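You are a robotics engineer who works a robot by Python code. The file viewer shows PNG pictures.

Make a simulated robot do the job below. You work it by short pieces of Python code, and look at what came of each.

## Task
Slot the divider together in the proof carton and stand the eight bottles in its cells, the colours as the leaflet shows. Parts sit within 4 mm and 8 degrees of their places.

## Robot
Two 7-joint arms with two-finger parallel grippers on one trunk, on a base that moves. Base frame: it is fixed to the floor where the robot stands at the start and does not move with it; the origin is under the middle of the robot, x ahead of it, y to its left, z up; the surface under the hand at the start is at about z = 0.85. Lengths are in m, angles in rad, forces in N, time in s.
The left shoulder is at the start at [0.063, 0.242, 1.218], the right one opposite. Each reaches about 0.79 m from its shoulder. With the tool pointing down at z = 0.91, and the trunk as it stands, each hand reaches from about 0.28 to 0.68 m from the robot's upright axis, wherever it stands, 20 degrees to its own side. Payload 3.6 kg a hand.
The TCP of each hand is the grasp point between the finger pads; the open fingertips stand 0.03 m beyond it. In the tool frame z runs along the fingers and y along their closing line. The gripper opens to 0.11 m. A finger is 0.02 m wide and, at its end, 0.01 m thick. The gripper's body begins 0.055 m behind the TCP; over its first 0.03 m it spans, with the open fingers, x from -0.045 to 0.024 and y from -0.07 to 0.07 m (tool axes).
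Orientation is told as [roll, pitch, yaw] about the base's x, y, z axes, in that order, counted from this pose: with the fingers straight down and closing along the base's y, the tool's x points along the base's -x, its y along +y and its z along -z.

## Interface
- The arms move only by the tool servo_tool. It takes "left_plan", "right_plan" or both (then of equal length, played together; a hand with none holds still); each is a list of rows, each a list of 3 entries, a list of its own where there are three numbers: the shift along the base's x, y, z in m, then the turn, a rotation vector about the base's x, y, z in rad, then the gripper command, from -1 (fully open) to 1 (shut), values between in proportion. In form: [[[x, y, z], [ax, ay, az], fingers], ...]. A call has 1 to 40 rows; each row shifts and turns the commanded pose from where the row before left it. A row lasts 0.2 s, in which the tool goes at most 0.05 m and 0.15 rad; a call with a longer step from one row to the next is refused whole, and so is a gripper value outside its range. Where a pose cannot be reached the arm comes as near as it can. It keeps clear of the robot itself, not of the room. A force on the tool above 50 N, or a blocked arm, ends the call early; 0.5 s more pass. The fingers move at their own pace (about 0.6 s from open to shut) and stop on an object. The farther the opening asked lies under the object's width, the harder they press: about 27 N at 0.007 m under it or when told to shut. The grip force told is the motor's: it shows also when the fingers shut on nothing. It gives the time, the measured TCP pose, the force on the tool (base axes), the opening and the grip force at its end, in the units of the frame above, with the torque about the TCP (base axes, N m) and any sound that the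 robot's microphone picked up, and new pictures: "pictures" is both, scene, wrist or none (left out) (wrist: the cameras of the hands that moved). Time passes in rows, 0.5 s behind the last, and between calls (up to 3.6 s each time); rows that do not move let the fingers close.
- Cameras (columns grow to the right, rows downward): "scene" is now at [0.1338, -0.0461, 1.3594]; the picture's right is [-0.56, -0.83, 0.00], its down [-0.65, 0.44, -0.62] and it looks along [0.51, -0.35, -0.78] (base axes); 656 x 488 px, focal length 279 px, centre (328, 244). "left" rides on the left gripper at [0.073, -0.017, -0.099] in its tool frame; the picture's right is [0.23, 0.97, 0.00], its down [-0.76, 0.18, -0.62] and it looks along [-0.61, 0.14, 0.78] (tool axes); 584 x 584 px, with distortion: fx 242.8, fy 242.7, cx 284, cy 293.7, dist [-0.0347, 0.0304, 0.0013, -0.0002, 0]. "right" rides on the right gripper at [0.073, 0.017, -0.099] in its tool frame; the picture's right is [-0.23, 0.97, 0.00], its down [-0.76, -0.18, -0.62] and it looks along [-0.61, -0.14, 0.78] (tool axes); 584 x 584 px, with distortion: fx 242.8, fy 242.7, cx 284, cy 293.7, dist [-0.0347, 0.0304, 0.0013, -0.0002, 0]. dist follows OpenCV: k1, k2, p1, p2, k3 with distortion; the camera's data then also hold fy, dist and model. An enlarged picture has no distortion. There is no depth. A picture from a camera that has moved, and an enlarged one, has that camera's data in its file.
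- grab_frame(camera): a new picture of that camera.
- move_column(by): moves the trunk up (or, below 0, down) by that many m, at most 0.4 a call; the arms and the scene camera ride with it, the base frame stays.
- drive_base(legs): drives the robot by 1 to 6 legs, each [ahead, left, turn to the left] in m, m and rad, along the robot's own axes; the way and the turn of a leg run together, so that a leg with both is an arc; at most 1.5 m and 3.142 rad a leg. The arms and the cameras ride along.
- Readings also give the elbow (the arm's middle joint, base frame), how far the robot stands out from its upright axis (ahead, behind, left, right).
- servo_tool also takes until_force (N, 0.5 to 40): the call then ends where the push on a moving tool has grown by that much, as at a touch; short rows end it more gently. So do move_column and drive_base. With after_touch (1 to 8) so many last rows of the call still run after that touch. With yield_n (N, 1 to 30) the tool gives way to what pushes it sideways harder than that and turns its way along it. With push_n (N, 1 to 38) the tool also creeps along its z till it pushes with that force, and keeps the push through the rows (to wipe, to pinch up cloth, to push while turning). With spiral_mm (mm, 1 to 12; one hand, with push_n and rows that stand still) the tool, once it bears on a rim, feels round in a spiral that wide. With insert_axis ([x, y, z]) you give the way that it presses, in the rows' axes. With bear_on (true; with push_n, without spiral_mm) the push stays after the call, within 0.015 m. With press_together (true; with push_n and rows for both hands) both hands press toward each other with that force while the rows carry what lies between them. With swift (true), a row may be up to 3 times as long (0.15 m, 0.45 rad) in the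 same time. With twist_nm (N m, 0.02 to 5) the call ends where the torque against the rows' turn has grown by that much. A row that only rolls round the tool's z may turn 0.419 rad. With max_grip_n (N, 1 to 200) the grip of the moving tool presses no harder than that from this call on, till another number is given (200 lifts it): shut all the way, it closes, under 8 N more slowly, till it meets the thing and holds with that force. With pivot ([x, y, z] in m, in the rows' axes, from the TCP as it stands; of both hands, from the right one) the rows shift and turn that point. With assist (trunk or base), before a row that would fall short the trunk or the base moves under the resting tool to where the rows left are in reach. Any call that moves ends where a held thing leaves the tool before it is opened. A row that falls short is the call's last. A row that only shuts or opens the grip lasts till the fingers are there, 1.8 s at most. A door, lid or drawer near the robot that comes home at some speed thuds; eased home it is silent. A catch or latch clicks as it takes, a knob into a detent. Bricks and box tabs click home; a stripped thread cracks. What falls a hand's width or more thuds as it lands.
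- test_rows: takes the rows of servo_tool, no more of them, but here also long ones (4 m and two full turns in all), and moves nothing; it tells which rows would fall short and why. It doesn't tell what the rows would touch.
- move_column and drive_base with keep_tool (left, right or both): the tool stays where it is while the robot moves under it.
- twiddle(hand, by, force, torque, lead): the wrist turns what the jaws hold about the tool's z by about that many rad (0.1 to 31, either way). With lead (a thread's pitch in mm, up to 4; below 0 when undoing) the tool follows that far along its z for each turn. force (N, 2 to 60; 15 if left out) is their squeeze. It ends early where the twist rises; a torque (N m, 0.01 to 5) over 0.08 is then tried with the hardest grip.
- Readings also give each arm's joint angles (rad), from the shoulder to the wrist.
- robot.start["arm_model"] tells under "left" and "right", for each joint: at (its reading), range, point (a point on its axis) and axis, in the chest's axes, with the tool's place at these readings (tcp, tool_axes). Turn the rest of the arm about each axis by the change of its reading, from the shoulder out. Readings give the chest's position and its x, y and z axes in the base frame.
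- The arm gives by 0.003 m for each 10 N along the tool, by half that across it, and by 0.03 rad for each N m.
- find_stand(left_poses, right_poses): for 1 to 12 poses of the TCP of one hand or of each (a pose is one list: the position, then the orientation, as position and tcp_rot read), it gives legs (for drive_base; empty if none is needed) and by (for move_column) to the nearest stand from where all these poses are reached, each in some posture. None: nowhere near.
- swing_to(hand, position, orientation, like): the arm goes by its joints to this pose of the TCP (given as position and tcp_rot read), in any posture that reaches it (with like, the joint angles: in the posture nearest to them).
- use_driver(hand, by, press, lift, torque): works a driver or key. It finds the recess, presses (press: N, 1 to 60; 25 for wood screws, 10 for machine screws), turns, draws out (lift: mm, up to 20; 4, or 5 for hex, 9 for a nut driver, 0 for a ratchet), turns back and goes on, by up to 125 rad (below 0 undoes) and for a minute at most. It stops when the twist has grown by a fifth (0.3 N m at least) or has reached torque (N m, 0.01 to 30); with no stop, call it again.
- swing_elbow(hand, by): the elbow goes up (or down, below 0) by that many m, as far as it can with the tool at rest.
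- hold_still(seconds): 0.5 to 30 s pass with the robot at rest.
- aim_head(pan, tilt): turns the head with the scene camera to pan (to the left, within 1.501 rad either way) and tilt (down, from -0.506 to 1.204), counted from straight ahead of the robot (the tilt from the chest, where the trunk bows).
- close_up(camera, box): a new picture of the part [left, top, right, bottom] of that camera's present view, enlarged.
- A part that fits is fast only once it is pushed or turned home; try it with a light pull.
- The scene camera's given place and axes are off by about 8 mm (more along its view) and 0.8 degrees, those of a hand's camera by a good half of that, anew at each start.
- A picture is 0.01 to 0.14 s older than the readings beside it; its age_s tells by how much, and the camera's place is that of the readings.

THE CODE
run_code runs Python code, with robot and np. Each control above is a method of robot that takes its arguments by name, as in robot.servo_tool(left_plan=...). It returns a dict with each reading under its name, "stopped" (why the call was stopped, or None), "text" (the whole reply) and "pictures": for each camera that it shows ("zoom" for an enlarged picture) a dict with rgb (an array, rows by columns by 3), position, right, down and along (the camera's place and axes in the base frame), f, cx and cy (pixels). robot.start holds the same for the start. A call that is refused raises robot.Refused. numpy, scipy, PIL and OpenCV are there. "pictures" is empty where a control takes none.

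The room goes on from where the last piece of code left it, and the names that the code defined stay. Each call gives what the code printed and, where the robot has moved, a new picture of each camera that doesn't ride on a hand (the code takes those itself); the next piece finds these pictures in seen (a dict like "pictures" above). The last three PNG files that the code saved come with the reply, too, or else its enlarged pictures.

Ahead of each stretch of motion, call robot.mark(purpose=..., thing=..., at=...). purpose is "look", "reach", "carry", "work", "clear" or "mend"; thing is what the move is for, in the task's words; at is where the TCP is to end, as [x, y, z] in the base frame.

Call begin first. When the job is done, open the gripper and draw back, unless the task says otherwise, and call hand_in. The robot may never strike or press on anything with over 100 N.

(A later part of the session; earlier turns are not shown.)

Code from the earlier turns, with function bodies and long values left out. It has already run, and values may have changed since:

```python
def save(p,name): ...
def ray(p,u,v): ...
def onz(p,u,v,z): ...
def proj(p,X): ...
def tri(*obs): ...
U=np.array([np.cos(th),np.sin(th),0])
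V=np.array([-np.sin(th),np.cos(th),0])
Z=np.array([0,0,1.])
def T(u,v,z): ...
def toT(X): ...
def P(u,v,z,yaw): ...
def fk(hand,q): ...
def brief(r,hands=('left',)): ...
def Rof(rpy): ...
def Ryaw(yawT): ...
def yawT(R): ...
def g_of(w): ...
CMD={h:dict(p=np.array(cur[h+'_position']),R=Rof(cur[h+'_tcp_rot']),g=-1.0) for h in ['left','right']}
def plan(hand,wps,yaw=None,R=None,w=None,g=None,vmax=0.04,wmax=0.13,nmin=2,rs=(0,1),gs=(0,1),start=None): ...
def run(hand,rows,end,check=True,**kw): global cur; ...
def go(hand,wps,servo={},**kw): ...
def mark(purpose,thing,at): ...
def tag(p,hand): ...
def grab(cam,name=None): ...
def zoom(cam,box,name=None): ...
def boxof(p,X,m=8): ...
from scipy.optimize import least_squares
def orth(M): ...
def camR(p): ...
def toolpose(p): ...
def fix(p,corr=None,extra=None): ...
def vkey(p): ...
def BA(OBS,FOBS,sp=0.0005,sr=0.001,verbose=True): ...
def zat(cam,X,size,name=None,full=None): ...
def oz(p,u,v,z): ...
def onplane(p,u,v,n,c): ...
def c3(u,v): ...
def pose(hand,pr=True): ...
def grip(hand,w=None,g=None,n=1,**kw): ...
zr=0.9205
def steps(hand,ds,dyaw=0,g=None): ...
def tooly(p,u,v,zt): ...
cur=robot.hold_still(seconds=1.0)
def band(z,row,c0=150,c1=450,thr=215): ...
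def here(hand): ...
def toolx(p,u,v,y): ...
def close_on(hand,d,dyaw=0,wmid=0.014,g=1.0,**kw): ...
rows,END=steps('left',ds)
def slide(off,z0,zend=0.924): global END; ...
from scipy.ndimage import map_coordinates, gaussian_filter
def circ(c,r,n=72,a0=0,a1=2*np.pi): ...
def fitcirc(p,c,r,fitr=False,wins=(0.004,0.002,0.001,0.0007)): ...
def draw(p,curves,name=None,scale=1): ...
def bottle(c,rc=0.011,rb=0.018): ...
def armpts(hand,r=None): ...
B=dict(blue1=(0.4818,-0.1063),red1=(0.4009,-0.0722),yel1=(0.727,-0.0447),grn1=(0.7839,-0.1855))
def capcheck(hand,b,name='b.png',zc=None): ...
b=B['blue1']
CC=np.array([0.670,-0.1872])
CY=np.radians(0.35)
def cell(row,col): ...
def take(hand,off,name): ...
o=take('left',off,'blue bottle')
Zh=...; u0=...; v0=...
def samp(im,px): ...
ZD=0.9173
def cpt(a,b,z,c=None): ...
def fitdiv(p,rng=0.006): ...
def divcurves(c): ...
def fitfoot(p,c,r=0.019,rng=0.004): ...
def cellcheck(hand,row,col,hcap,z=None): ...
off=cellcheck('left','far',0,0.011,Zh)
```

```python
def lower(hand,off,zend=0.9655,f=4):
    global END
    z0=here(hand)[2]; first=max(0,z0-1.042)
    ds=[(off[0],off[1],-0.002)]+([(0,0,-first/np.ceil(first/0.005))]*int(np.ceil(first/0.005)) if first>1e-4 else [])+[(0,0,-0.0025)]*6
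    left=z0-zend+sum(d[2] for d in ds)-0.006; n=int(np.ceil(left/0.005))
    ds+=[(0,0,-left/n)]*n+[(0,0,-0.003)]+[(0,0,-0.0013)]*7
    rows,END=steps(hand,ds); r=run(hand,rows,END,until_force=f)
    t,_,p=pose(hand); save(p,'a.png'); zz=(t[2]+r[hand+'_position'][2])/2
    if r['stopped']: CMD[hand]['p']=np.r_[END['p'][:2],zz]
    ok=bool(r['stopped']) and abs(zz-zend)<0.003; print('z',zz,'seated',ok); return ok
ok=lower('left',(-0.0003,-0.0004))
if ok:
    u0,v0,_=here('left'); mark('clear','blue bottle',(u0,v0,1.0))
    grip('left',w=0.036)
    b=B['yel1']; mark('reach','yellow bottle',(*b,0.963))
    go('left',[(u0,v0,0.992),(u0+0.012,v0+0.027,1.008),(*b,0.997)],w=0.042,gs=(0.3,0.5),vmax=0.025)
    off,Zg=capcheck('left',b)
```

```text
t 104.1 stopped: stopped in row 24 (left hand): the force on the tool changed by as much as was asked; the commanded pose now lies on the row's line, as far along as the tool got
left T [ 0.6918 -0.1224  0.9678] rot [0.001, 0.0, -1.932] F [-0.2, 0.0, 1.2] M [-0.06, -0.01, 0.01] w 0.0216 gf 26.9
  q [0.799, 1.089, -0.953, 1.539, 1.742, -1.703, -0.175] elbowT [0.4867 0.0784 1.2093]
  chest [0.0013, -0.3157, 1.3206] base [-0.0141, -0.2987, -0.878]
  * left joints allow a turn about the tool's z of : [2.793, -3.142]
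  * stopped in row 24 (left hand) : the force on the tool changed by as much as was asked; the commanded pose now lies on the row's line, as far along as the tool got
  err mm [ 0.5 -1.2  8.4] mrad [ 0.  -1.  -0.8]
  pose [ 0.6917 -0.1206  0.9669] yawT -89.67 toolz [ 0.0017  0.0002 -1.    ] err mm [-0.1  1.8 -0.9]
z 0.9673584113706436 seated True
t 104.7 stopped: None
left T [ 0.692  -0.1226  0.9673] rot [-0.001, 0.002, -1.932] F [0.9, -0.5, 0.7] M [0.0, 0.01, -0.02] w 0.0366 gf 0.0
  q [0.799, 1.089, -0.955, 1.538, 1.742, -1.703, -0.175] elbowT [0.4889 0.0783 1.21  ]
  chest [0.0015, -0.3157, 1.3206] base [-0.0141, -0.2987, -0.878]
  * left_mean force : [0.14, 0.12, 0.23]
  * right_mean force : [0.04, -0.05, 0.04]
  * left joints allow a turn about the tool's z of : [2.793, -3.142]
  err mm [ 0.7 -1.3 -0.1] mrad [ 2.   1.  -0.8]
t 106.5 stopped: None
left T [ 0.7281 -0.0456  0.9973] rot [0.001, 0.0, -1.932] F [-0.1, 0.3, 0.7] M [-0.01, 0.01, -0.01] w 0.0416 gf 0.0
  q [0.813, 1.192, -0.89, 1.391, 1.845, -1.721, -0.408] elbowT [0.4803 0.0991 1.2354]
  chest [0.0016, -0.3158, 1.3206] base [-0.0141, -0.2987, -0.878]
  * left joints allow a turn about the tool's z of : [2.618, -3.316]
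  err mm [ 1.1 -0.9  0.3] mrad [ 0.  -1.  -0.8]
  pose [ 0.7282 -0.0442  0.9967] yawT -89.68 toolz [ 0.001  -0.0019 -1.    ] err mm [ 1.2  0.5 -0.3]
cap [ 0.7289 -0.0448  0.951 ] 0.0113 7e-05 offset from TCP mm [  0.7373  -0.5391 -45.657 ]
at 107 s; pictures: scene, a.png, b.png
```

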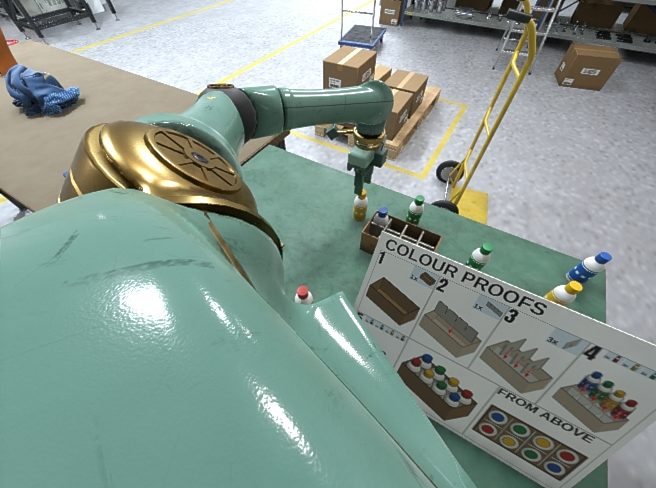

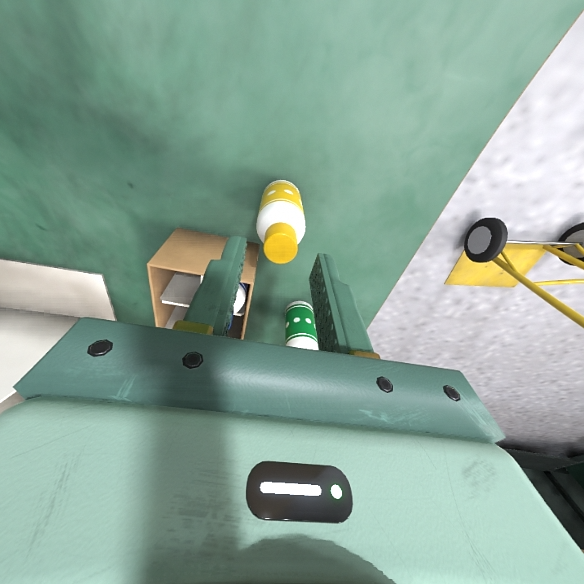

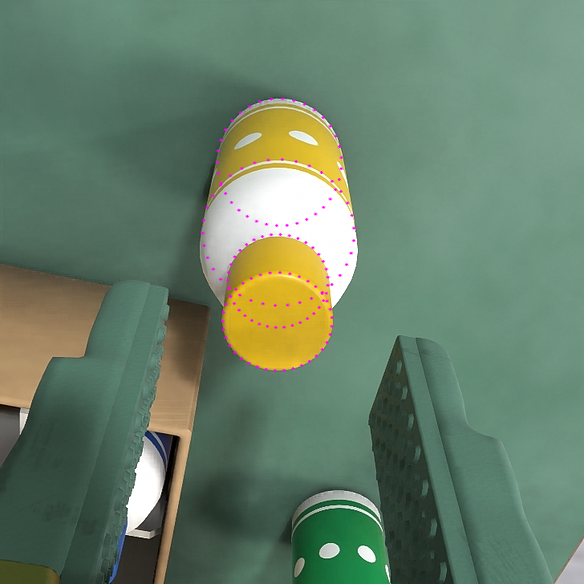

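```python
o=take('left',off,'yellow bottle')
if o is not None:
    c=cell('far',2); c=(c[0],c[1]-o[1]); u0,v0,_=here('left')
    mark('carry','yellow bottle',(*c,0.966))
    go('left',[(u0,v0-0.002,1.03),(0.72,-0.082,1.085),(0.699,-0.175,1.088),(c[0],c[1]+0.002,1.06),(*c,1.042)],vmax=0.03)
    off=cellcheck('left','far',2,-o[2])
```

```text
t 107.7 stopped: None
left T [ 0.728  -0.0455  0.9629] rot [-0.001, -0.001, -1.929] F [-0.1, 0.1, 0.0] M [0.01, 0.0, -0.01] w 0.0336 gf 0.0
  q [0.77, 1.141, -0.897, 1.326, 1.78, -1.641, -0.464] elbowT [0.4834 0.0908 1.2178]
  chest [0.0016, -0.3157, 1.3206] base [-0.0141, -0.2987, -0.878]
  * left joints allow a turn about the tool's z of : [2.443, -3.491]
  err mm [ 0.5 -0.5 -0.1] mrad [-1.   1.   2.2]
  pose [ 0.7282 -0.0458  0.9632] yawT -89.68 toolz [ 0.0012 -0.0002 -1.    ] err mm [ 0.7 -0.8  0.2]
cap [ 0.7283 -0.045   0.951 ] 0.0113 5e-05 offset from TCP mm [  0.0961   0.8376 -12.2358]
t 108.3 stopped: None
left T [ 0.7278 -0.0451  0.9627] rot [0.0, -0.001, -1.932] F [-0.6, -0.2, 1.7] M [-0.02, -0.01, 0.0] w 0.0214 gf 27.1
  q [0.768, 1.143, -0.895, 1.326, 1.78, -1.637, -0.466] elbowT [0.4811 0.0906 1.2202]
  chest [0.0015, -0.3157, 1.3206] base [-0.0141, -0.2987, -0.878]
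  * left_mean force : [-0.08, -0.05, 0.62]
  * right_mean force : [-0.14, 0.15, -0.72]
  * left joints allow a turn about the tool's z of : [2.443, -3.491]
  err mm [ 0.3  0.  -0.3] mrad [-1.  -0.  -0.8]
t 111.2 stopped: None
left T [ 0.6956 -0.2076  1.0388] rot [0.0, -0.001, -1.932] F [-0.1, -0.1, 0.2] M [0.0, -0.03, -0.03] w 0.0214 gf 27.0
  q [1.038, 0.93, -1.002, 1.559, 1.901, -2.012, 0.133] elbowT [0.5218 0.0222 1.2174]
  chest [0.0016, -0.316, 1.3206] base [-0.0141, -0.2987, -0.878]
  * left joints allow a turn about the tool's z of : [3.316, -2.967]
  err mm [ 3.5  2.3 -3.2] mrad [-1.  -0.  -0.8]
  pose [ 0.6946 -0.209   1.0389] yawT -89.71 toolz [-0.      0.0005 -1.    ] err mm [ 2.4  0.9 -3.1]
divider shift mm [ 1.5 -0.5] foot-TCP mm [0.1603 1.1454] 5e-05 move mm [-1.0997 -1.6689]
at 111 s; pictures: scene, a.png, c.png, b.png
```

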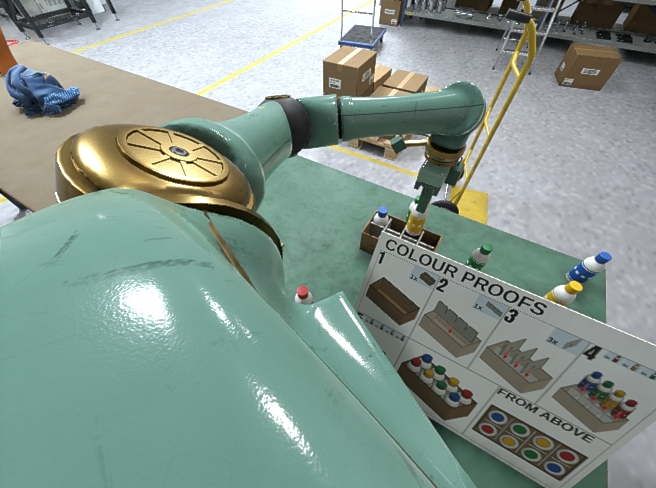

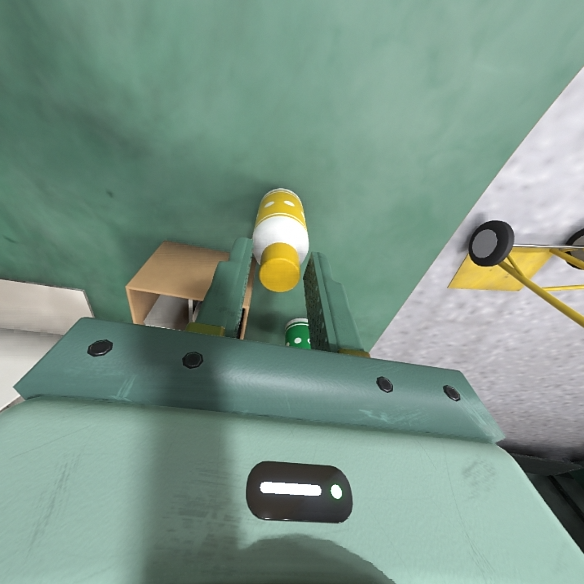

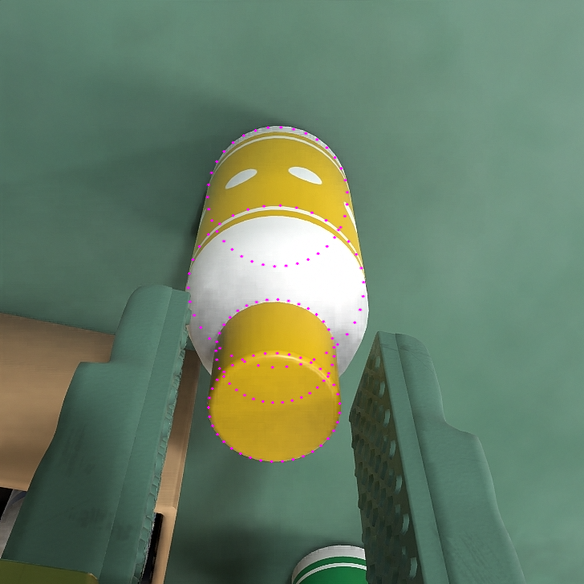

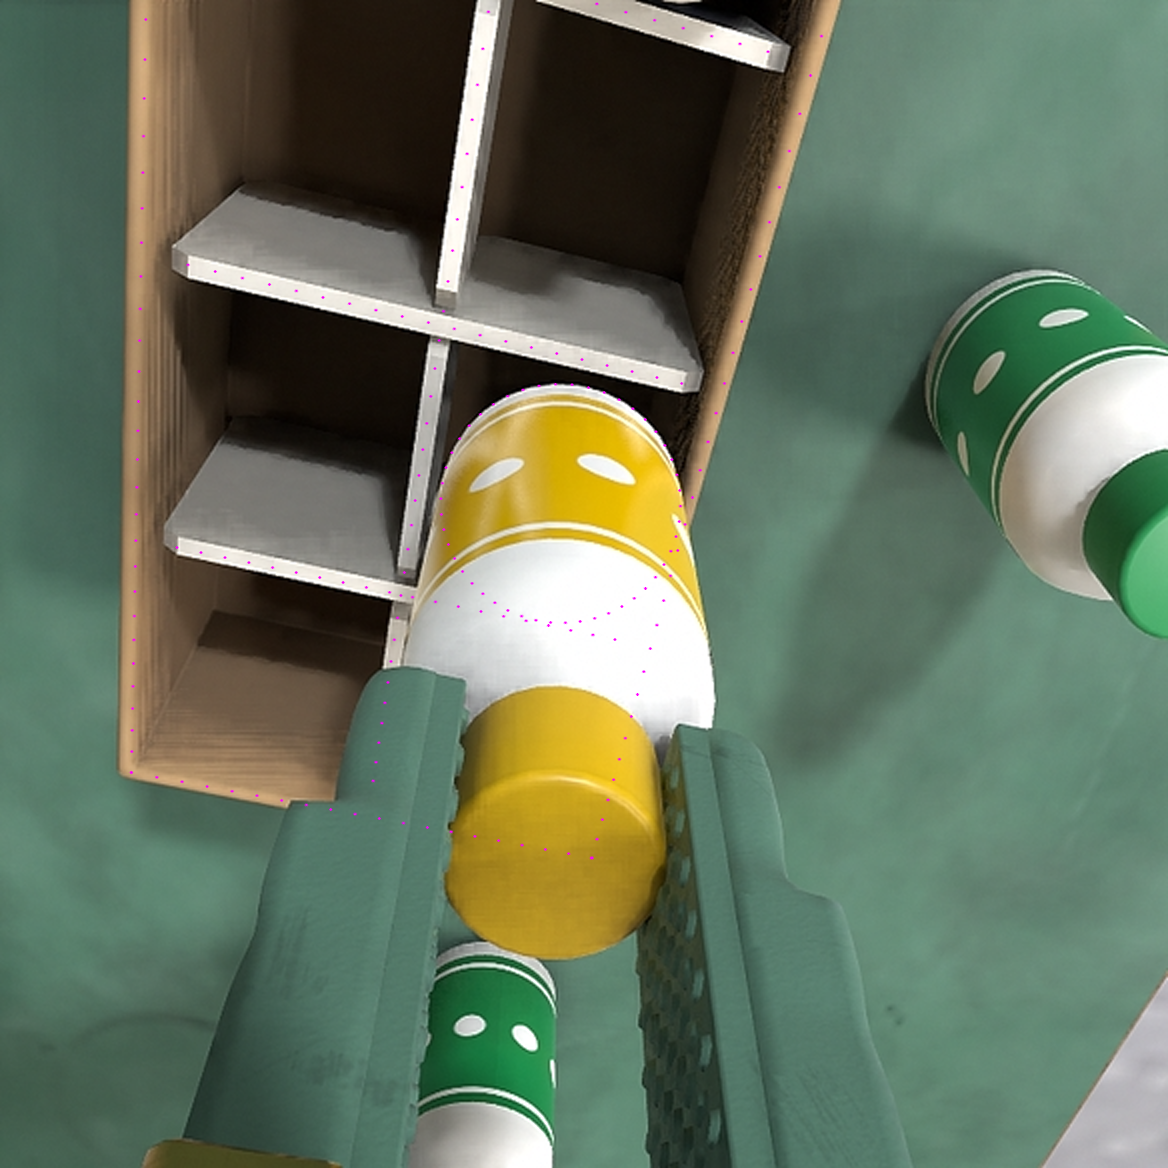

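```python
def lower(hand,off,zend=0.9665,f=4):
    global END
    z0=here(hand)[2]
    ds=[(off[0],off[1],-0.001),(0,0,-0.0015)]+[(0,0,-0.0025)]*5
    left=z0-zend+sum(d[2] for d in ds)-0.006; n=int(np.ceil(left/0.005))
    ds+=[(0,0,-left/n)]*n+[(0,0,-0.003)]+[(0,0,-0.0013)]*8
    rows,END=steps(hand,ds); r=run(hand,rows,END,until_force=f)
    t,_,p=pose(hand); save(p,'c.png'); zz=(t[2]+r[hand+'_position'][2])/2
    if r['stopped']: CMD[hand]['p']=np.r_[END['p'][:2],zz]
    ok=bool(r['stopped']) and abs(zz-zend)<0.003; print('z',zz,'seated',ok); return ok
ok=lower('left',(-0.0012,-0.0012),zend=0.9675)
if ok:
    u0,v0,_=here('left'); mark('clear','yellow bottle',(u0,v0,1.0))
    grip('left',w=0.036)
    b=B['grn1']; mark('reach','green bottle',(*b,0.963))
    go('left',[(u0,v0,0.992),(u0+0.03,v0+0.008,1.008),(*b,0.997)],w=0.042,gs=(0.3,0.5),vmax=0.025)
    off,Zg=capcheck('left',b)
```

```text
t 116.3 stopped: stopped in row 23 (left hand): the force on the tool changed by as much as was asked; the commanded pose now lies on the row's line, as far along as the tool got
left T [ 0.693  -0.2112  0.9674] rot [0.0, -0.001, -1.932] F [0.5, 0.2, 0.8] M [0.01, -0.02, 0.02] w 0.0214 gf 27.2
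  q [0.908, 0.866, -1.0, 1.464, 1.709, -1.827, 0.002] elbowT [0.5118 0.0149 1.1851]
  chest [0.0014, -0.3157, 1.3206] base [-0.0141, -0.2987, -0.878]
  * left joints allow a turn about the tool's z of : [2.967, -2.967]
  * stopped in row 23 (left hand) : the force on the tool changed by as much as was asked; the commanded pose now lies on the row's line, as far along as the tool got
  err mm [ 2.1 -0.1  7.3] mrad [-1.  -0.  -0.8]
  pose [ 0.6912 -0.2099  0.9675] yawT -89.72 toolz [ 0.0001  0.0002 -1.    ] err mm [-1.8  1.3  0.1]
z 0.9674445530499853 seated True
t 116.9 stopped: None
left T [ 0.6907 -0.2099  0.9665] rot [0.0, 0.001, -1.932] F [-0.3, -0.7, 0.8] M [-0.01, 0.02, -0.02] w 0.0368 gf 0.1
  q [0.904, 0.869, -1.0, 1.468, 1.709, -1.827, 0.002] elbowT [0.5148 0.0163 1.1886]
  chest [0.0015, -0.3157, 1.3206] base [-0.0141, -0.2987, -0.878]
  * left_mean force : [0.05, 0.06, 0.98]
  * right_mean force : [-0.39, -0.08, -0.03]
  * left joints allow a turn about the tool's z of : [2.967, -2.967]
  err mm [-0.2  1.2 -0.9] mrad [ 1.   0.  -0.8]
t 118.9 stopped: None
left T [ 0.7833 -0.1872  0.9952] rot [0.0, -0.001, -1.933] F [0.2, -0.1, -0.2] M [-0.01, 0.01, -0.02] w 0.0423 gf 0.2
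  q [1.086, 0.728, -0.942, 0.976, 1.707, -1.874, -0.33] elbowT [ 0.5367 -0.0363  1.2056]
  chest [0.0017, -0.3159, 1.3206] base [-0.0141, -0.2987, -0.878]
  * left joints allow a turn about the tool's z of : [2.618, -3.316]
  err mm [-0.6 -1.7 -1.8] mrad [-1.  -0.  -1.8]
  pose [ 0.7827 -0.1866  0.9974] yawT -89.68 toolz [-0.      0.0005 -1.    ] err mm [-1.2 -1.1  0.4]
cap [ 0.7845 -0.187   0.951 ] 0.0113 6e-05 offset from TCP mm [  1.8035  -0.3971 -46.3628]
at 119 s; pictures: scene, c.png, a.png, b.png
```

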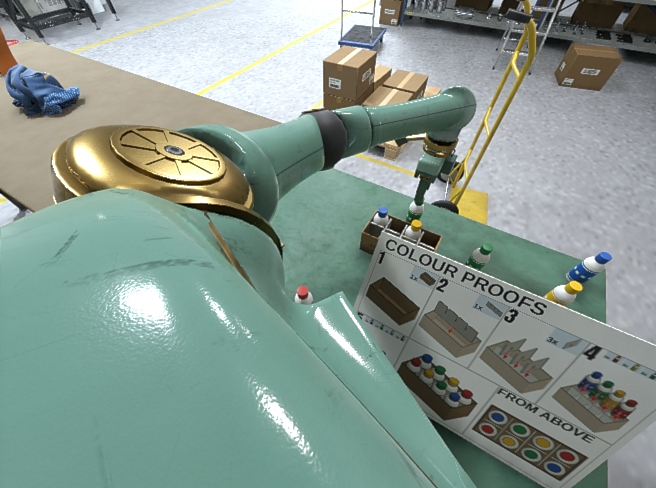

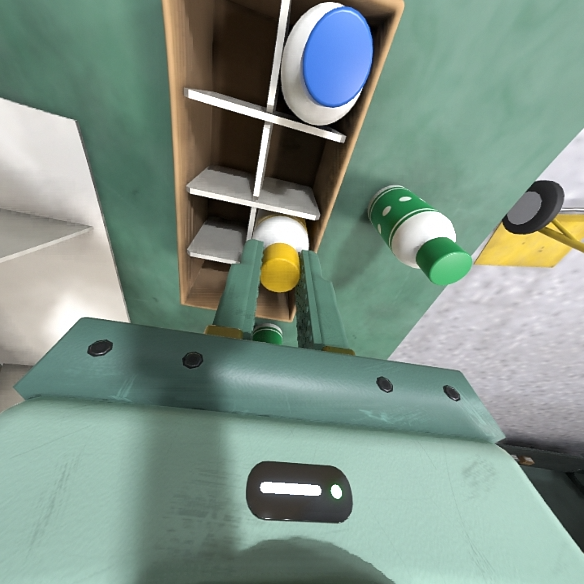

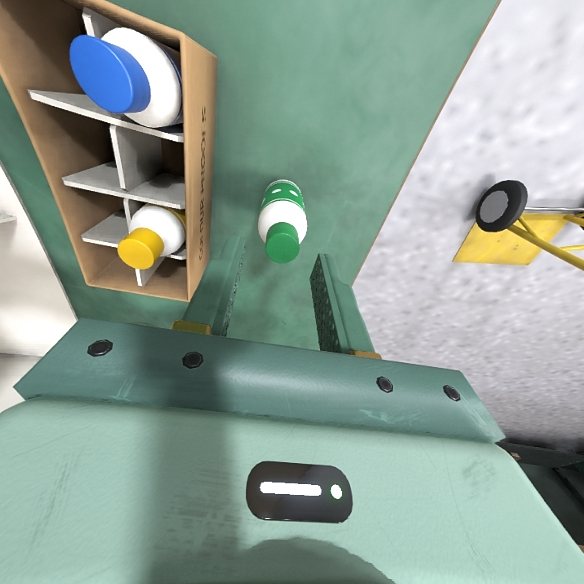

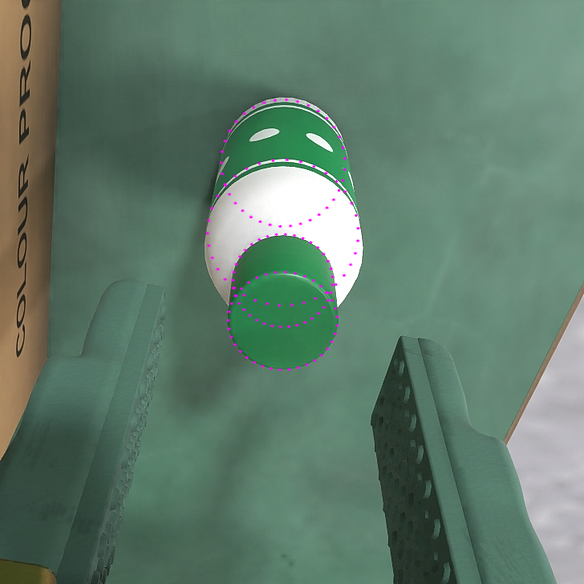

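```python
o=take('left',off,'green bottle')
if o is not None:
    c=cell('far',1); c=(c[0],c[1]-o[1]); u0,v0,_=here('left')
    mark('carry','green bottle',(*c,0.966))
    go('left',[(u0-0.003,v0+0.001,1.015),(u0-0.022,v0+0.011,1.062),(c[0]+0.022,c[1],1.072),(*c,1.044)],vmax=0.028)
    off=cellcheck('left','far',1,-o[2])
```

```text
t 120.1 stopped: None
left T [ 0.7856 -0.1864  0.9605] rot [-0.002, 0.0, -1.931] F [0.0, 0.9, 0.3] M [0.0, 0.0, 0.0] w 0.0334 gf 0.0
  q [1.054, 0.677, -0.941, 0.869, 1.634, -1.772, -0.428] elbowT [ 0.5344 -0.0499  1.1953]
  chest [0.0015, -0.3157, 1.3206] base [-0.0141, -0.2987, -0.878]
  * left joints allow a turn about the tool's z of : [2.443, -3.316]
  err mm [ 0.4 -0.6 -2.5] mrad [-0.   2.   0.2]
  pose [ 0.7846 -0.1867  0.9627] yawT -89.64 toolz [ 0.0001  0.0008 -1.    ] err mm [-0.6 -0.9 -0.3]
cap [ 0.7843 -0.1881  0.951 ] 0.0113 8e-05 offset from TCP mm [ -0.2155  -1.4332 -11.7433]
t 120.7 stopped: None
left T [ 0.7858 -0.1865  0.9604] rot [-0.003, 0.0, -1.93] F [-1.0, -0.8, 0.7] M [-0.03, -0.01, -0.04] w 0.022 gf 27.2
  q [1.056, 0.675, -0.941, 0.866, 1.634, -1.77, -0.429] elbowT [ 0.5323 -0.0478  1.1964]
  chest [0.0015, -0.3157, 1.3206] base [-0.0141, -0.2987, -0.878]
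  * left_mean force : [0.01, -0.15, 0.37]
  * right_mean force : [-0.29, -0.09, -0.17]
  * left joints allow a turn about the tool's z of : [2.443, -3.316]
  err mm [ 0.7 -0.7 -2.6] mrad [-0.   3.   1.2]
t 123.1 stopped: None
left T [ 0.694  -0.1633  1.0416] rot [0.001, 0.0, -1.932] F [-0.2, 0.2, -0.5] M [0.01, 0.0, 0.04] w 0.0219 gf 27.0
  q [0.976, 1.045, -0.951, 1.613, 1.918, -1.984, 0.059] elbowT [0.5074 0.0578 1.2282]
  chest [0.0014, -0.3156, 1.3206] base [-0.0141, -0.2987, -0.878]
  * left joints allow a turn about the tool's z of : [3.142, -2.967]
  err mm [ 2.2  0.3 -2.4] mrad [ 0.  -1.  -0.8]
  pose [ 0.6933 -0.1632  1.0419] yawT -89.53 toolz [-0.0008 -0.0003 -1.    ] err mm [ 1.4  0.4 -2.1]
divider shift mm [0.9 0. ] foot-TCP mm [ 0.0345 -0.9545] 5e-05 move mm [-0.5714 -0.8787]
at 123 s; pictures: scene, a.png, c.png, b.png
```

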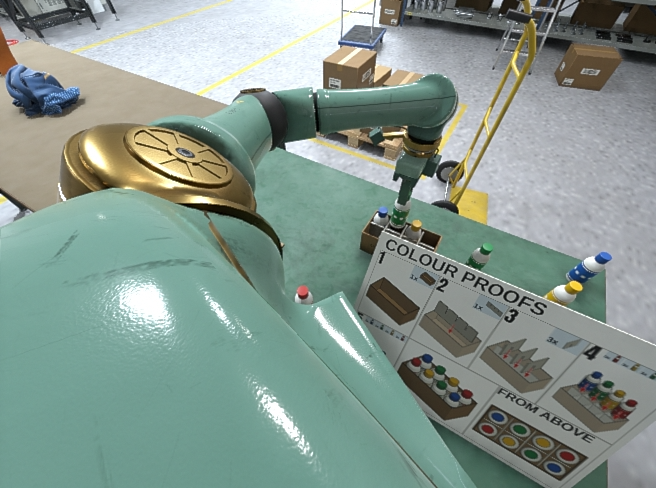

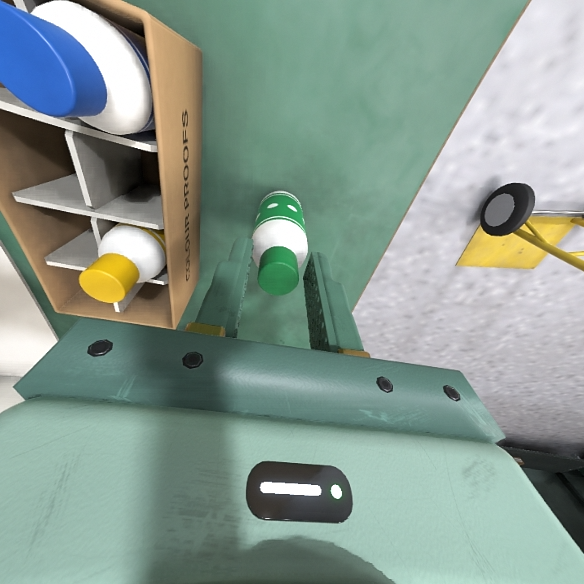

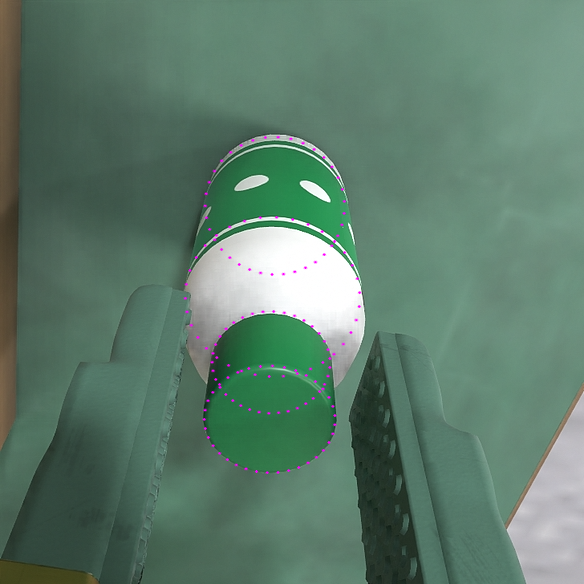

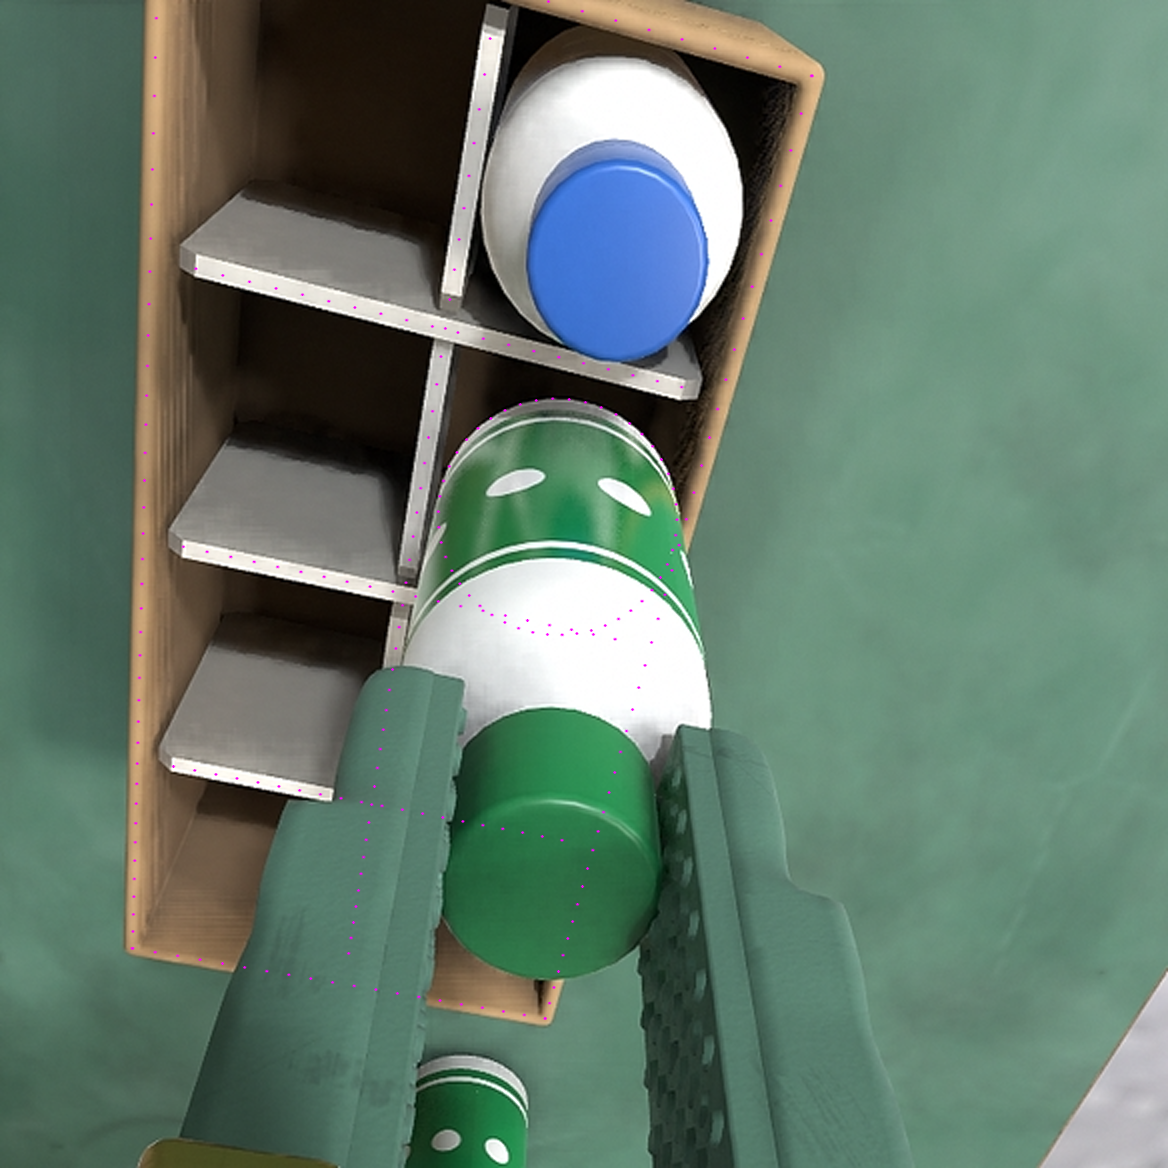

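```python
ok=lower('left',(-0.0005,-0.0007),zend=0.966)
if ok:
    u0,v0,_=here('left'); mark('clear','green bottle',(u0,v0,1.026))
    grip('left',w=0.040)
    cur=robot.move_column(by=0.06); brief(cur,('left','right'))
    def resync(hand):
        t,R,p=pose(hand,False); CMD[hand]['p']=(T(*t)+np.array(cur[hand+'_position']))/2
        CMD[hand]['R']=Ryaw((yawT(R)+yawT(Rof(cur[hand+'_tcp_rot'])))/2); print(hand,here(hand),yawT(CMD[hand]['R'])); return p
    p=resync('left'); resync('right'); save(p,'a.png')
    b=B['red1']
    for y in (-89.65,-120):
        r1,e1=plan('left',[(0.62,-0.10,1.035),(0.50,-0.074,1.02),(b[0]+0.015,b[1],1.003),(*b,0.995)],yaw=y,vmax=0.03)
        r2,e2=plan('left',[(*b,0.963)],start=e1); print(y,robot.test_rows(left_plan=r1+r2)['text'])
```

```text
t 128.6 stopped: stopped in row 25 (left hand): the force on the tool changed by as much as was asked; the commanded pose now lies on the row's line, as far along as the tool got
left T [ 0.6933 -0.1642  0.9655] rot [0.001, 0.0, -1.932] F [0.2, -0.4, 2.0] M [0.0, -0.04, 0.01] w 0.0219 gf 26.7
  q [0.838, 0.974, -0.949, 1.504, 1.721, -1.784, -0.084] elbowT [0.5005 0.0486 1.1976]
  chest [0.0013, -0.3157, 1.3206] base [-0.0141, -0.2987, -0.878]
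  * left joints allow a turn about the tool's z of : [2.793, -2.967]
  * stopped in row 25 (left hand) : the force on the tool changed by as much as was asked; the commanded pose now lies on the row's line, as far along as the tool got
  err mm [1.9 0.1 6.9] mrad [ 0.  -1.  -0.8]
  pose [ 0.693  -0.1641  0.9659] yawT -89.61 toolz [-0.0016  0.0001 -1.    ] err mm [-0.3  0.1  0.4]
z 0.965684405647887 seated True
t 129.1 stopped: None
left T [ 0.693  -0.1652  0.965 ] rot [-0.002, -0.001, -1.93] F [0.3, -0.4, -0.2] M [-0.02, -0.03, 0.02] w 0.0398 gf 0.1
  q [0.836, 0.976, -0.949, 1.508, 1.721, -1.782, -0.084] elbowT [0.5013 0.0482 1.1937]
  chest [0.0015, -0.3157, 1.3206] base [-0.0141, -0.2987, -0.878]
  * left_mean force : [-0.25, -0.08, 0.59]
  * right_mean force : [0.01, -0.01, 0.02]
  * left joints allow a turn about the tool's z of : [2.793, -2.967]
  err mm [ 1.7 -0.9 -0.7] mrad [-1.   2.   1.2]
t 130.4 stopped: None
left T [ 0.6928 -0.1639  1.0237] rot [-0.002, 0.0, -1.933] F [0.1, 0.2, 0.9] M [0.06, 0.02, -0.01] w 0.0398 gf 0.1
  q [0.843, 0.955, -0.976, 1.463, 1.721, -1.773, -0.103] elbowT [0.4953 0.0449 1.252 ]
right T [ 0.139  -0.8526  1.3594] rot [-0.002, 0.001, -0.877] F [0.7, 0.3, 0.6] M [-0.01, 0.0, -0.01] w 0.11 gf 0.1
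  q [0.18, 2.33, -0.22, 1.866, 2.782, -1.628, 0.557] elbowT [-0.1113 -0.7071  1.5927]
  chest [-0.0044, -0.3102, 1.3803] base [-0.0141, -0.2987, -0.878]
left [ 0.6928 -0.1641  1.0238] -89.6985860554444
right [ 0.139  -0.8526  1.3597] -29.279893975470085
-89.65 every row is in reach
-120 every row is in reach
at 130 s; pictures: scene, c.png, a.png
```

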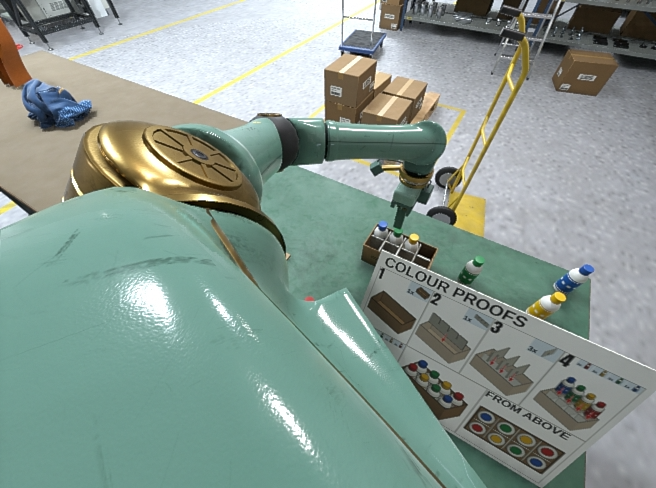

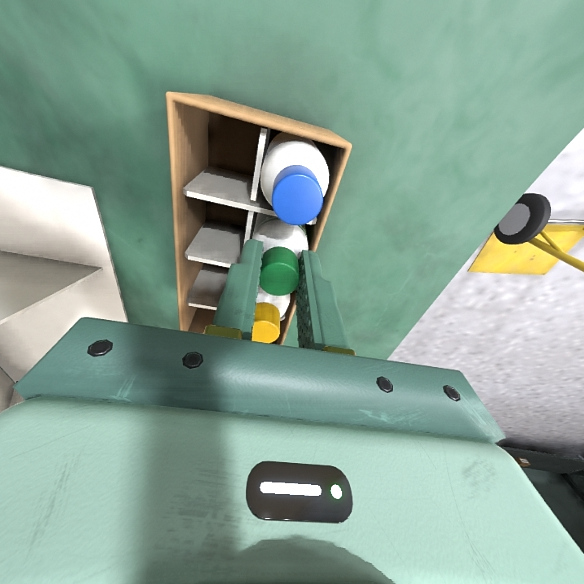

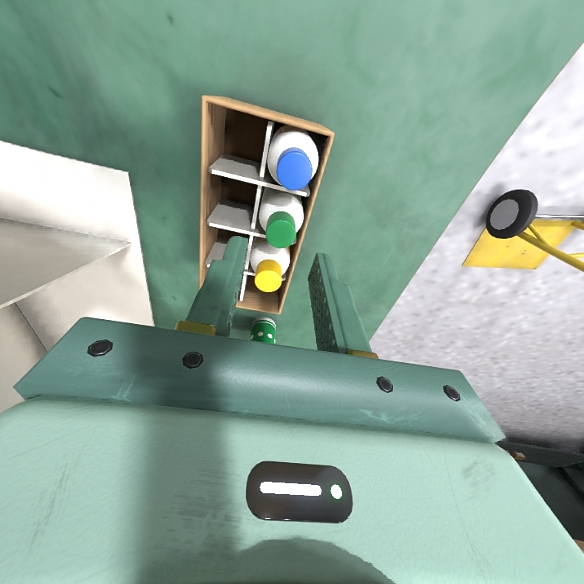

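```python
ZS4_bot=zoom('scene',[450,240,605,330])
b=B['red1']; mark('reach','red bottle',(*b,0.963))
go('left',[(0.62,-0.10,1.032),(0.50,-0.074,1.02),(b[0]+0.015,b[1],1.002),(*b,0.995)],w=0.043,vmax=0.03)
off,Zg=capcheck('left',b)
```

```text
t 133.4 stopped: None
left T [ 0.3985 -0.0707  0.996 ] rot [0.005, 0.002, -1.932] F [-0.2, -0.3, 0.8] M [-0.01, 0.0, -0.01] w 0.0429 gf 0.0
  q [0.244, 1.525, -1.201, 2.485, 1.025, -1.271, 0.49] elbowT [0.4114 0.1756 1.3413]
  chest [-0.0047, -0.3097, 1.3805] base [-0.0141, -0.2987, -0.878]
  * left joints allow a turn about the tool's z of : [3.491, -2.443]
  err mm [-2.4  1.5  1. ] mrad [ 2. -5.  0.]
  pose [ 0.3982 -0.0691  0.9959] yawT -89.64 toolz [ 0.0038 -0.0012 -1.    ] err mm [-2.7  3.1  0.9]
cap [ 0.4014 -0.0717  0.951 ] 0.0112 6e-05 offset from TCP mm [  3.147   -2.5643 -44.8526]
at 133 s; pictures: scene, a.png, b.png
```

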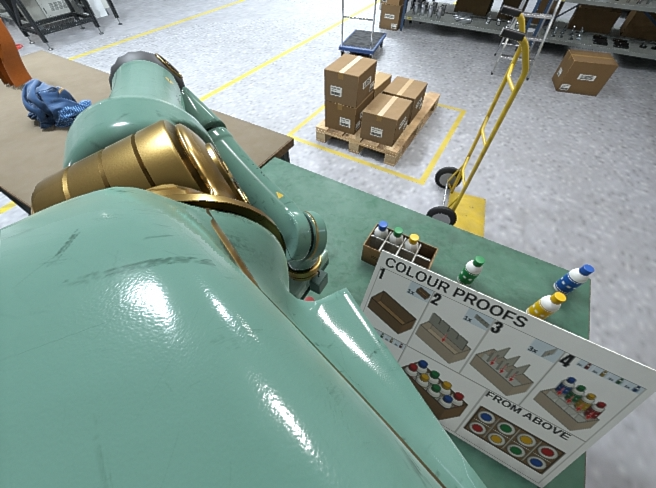

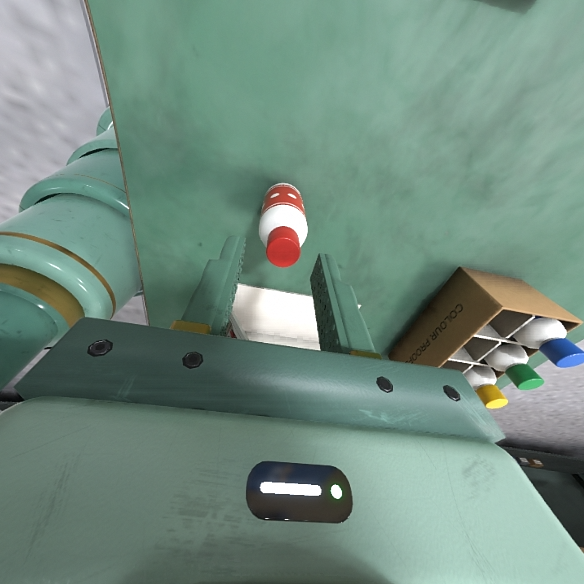

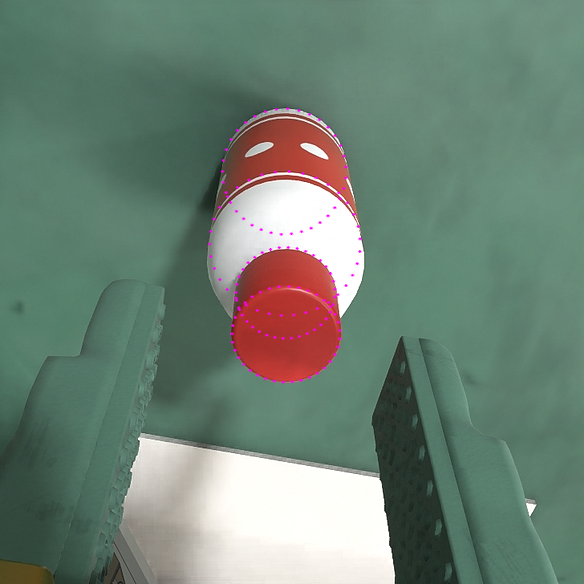

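```python
o=take('left',off*0.85,'red bottle')
if o is not None:
    c=cell('far',3); c=(c[0]-0.0005,c[1]-o[1]-0.0005); u0,v0,_=here('left')
    mark('carry','red bottle',(*c,0.966))
    go('left',[(u0+0.003,v0,0.982),(0.50,-0.075,1.035),(0.60,-0.118,1.08),(0.66,-0.22,1.085),(c[0]-0.003,c[1]+0.001,1.06),(*c,1.044)],vmax=0.033)
    off=cellcheck('left','far',3,-o[2])
```

```text
t 134.6 stopped: None
left T [ 0.4036 -0.0742  0.9647] rot [0.003, 0.001, -1.932] F [0.1, -0.4, 0.7] M [0.0, -0.02, -0.01] w 0.0348 gf 0.0
  q [0.225, 1.438, -1.215, 2.382, 0.981, -1.251, 0.466] elbowT [0.4134 0.1662 1.3152]
  chest [-0.0047, -0.3097, 1.3805] base [-0.0141, -0.2987, -0.878]
  * left joints allow a turn about the tool's z of : [3.491, -2.443]
  err mm [ 0.8 -0.5  1.7] mrad [ 1.  -3.   0.1]
  pose [ 0.4033 -0.0726  0.9637] yawT -89.57 toolz [ 0.004   0.0012 -1.    ] err mm [0.5 1.2 0.7]
cap [ 0.4013 -0.0712  0.951 ] 0.0112 7e-05 offset from TCP mm [ -1.9762   1.3808 -12.6857]
t 135.2 stopped: None
left T [ 0.4035 -0.0742  0.9645] rot [0.003, 0.001, -1.932] F [0.6, -0.2, 1.4] M [0.0, 0.01, -0.07] w 0.0216 gf 27.0
  q [0.225, 1.436, -1.215, 2.382, 0.983, -1.253, 0.466] elbowT [0.4134 0.1662 1.3152]
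  chest [-0.0048, -0.3097, 1.3805] base [-0.0141, -0.2987, -0.878]
  * left_mean force : [-0.26, -0.06, 0.31]
  * right_mean force : [-0.27, 0.32, 0.09]
  * left joints allow a turn about the tool's z of : [3.491, -2.443]
  err mm [ 0.7 -0.5  1.5] mrad [ 1.  -3.   0.1]
t 138.9 stopped: None
left T [ 0.6926 -0.2554  1.0449] rot [0.004, 0.001, -1.932] F [0.2, -0.5, 0.0] M [0.0, 0.02, -0.01] w 0.0214 gf 27.1
  q [0.951, 0.726, -0.983, 1.372, 1.71, -1.932, 0.072] elbowT [ 0.517  -0.0251  1.2424]
  chest [-0.0046, -0.3092, 1.3815] base [-0.0141, -0.2987, -0.878]
  * left joints allow a turn about the tool's z of : [2.967, -2.967]
  err mm [ 0.7 -0.5  0.9] mrad [ 1.  -4.   0.1]
  pose [ 0.6929 -0.2551  1.0442] yawT -89.53 toolz [ 0.0051  0.0017 -1.    ] err mm [ 1.  -0.1  0.2]
divider shift mm [0.7 0.6] foot-TCP mm [-0.6047  1.5042] 3e-05 move mm [0.7845 1.1218]
at 139 s; pictures: scene, a.png, c.png, b.png
```

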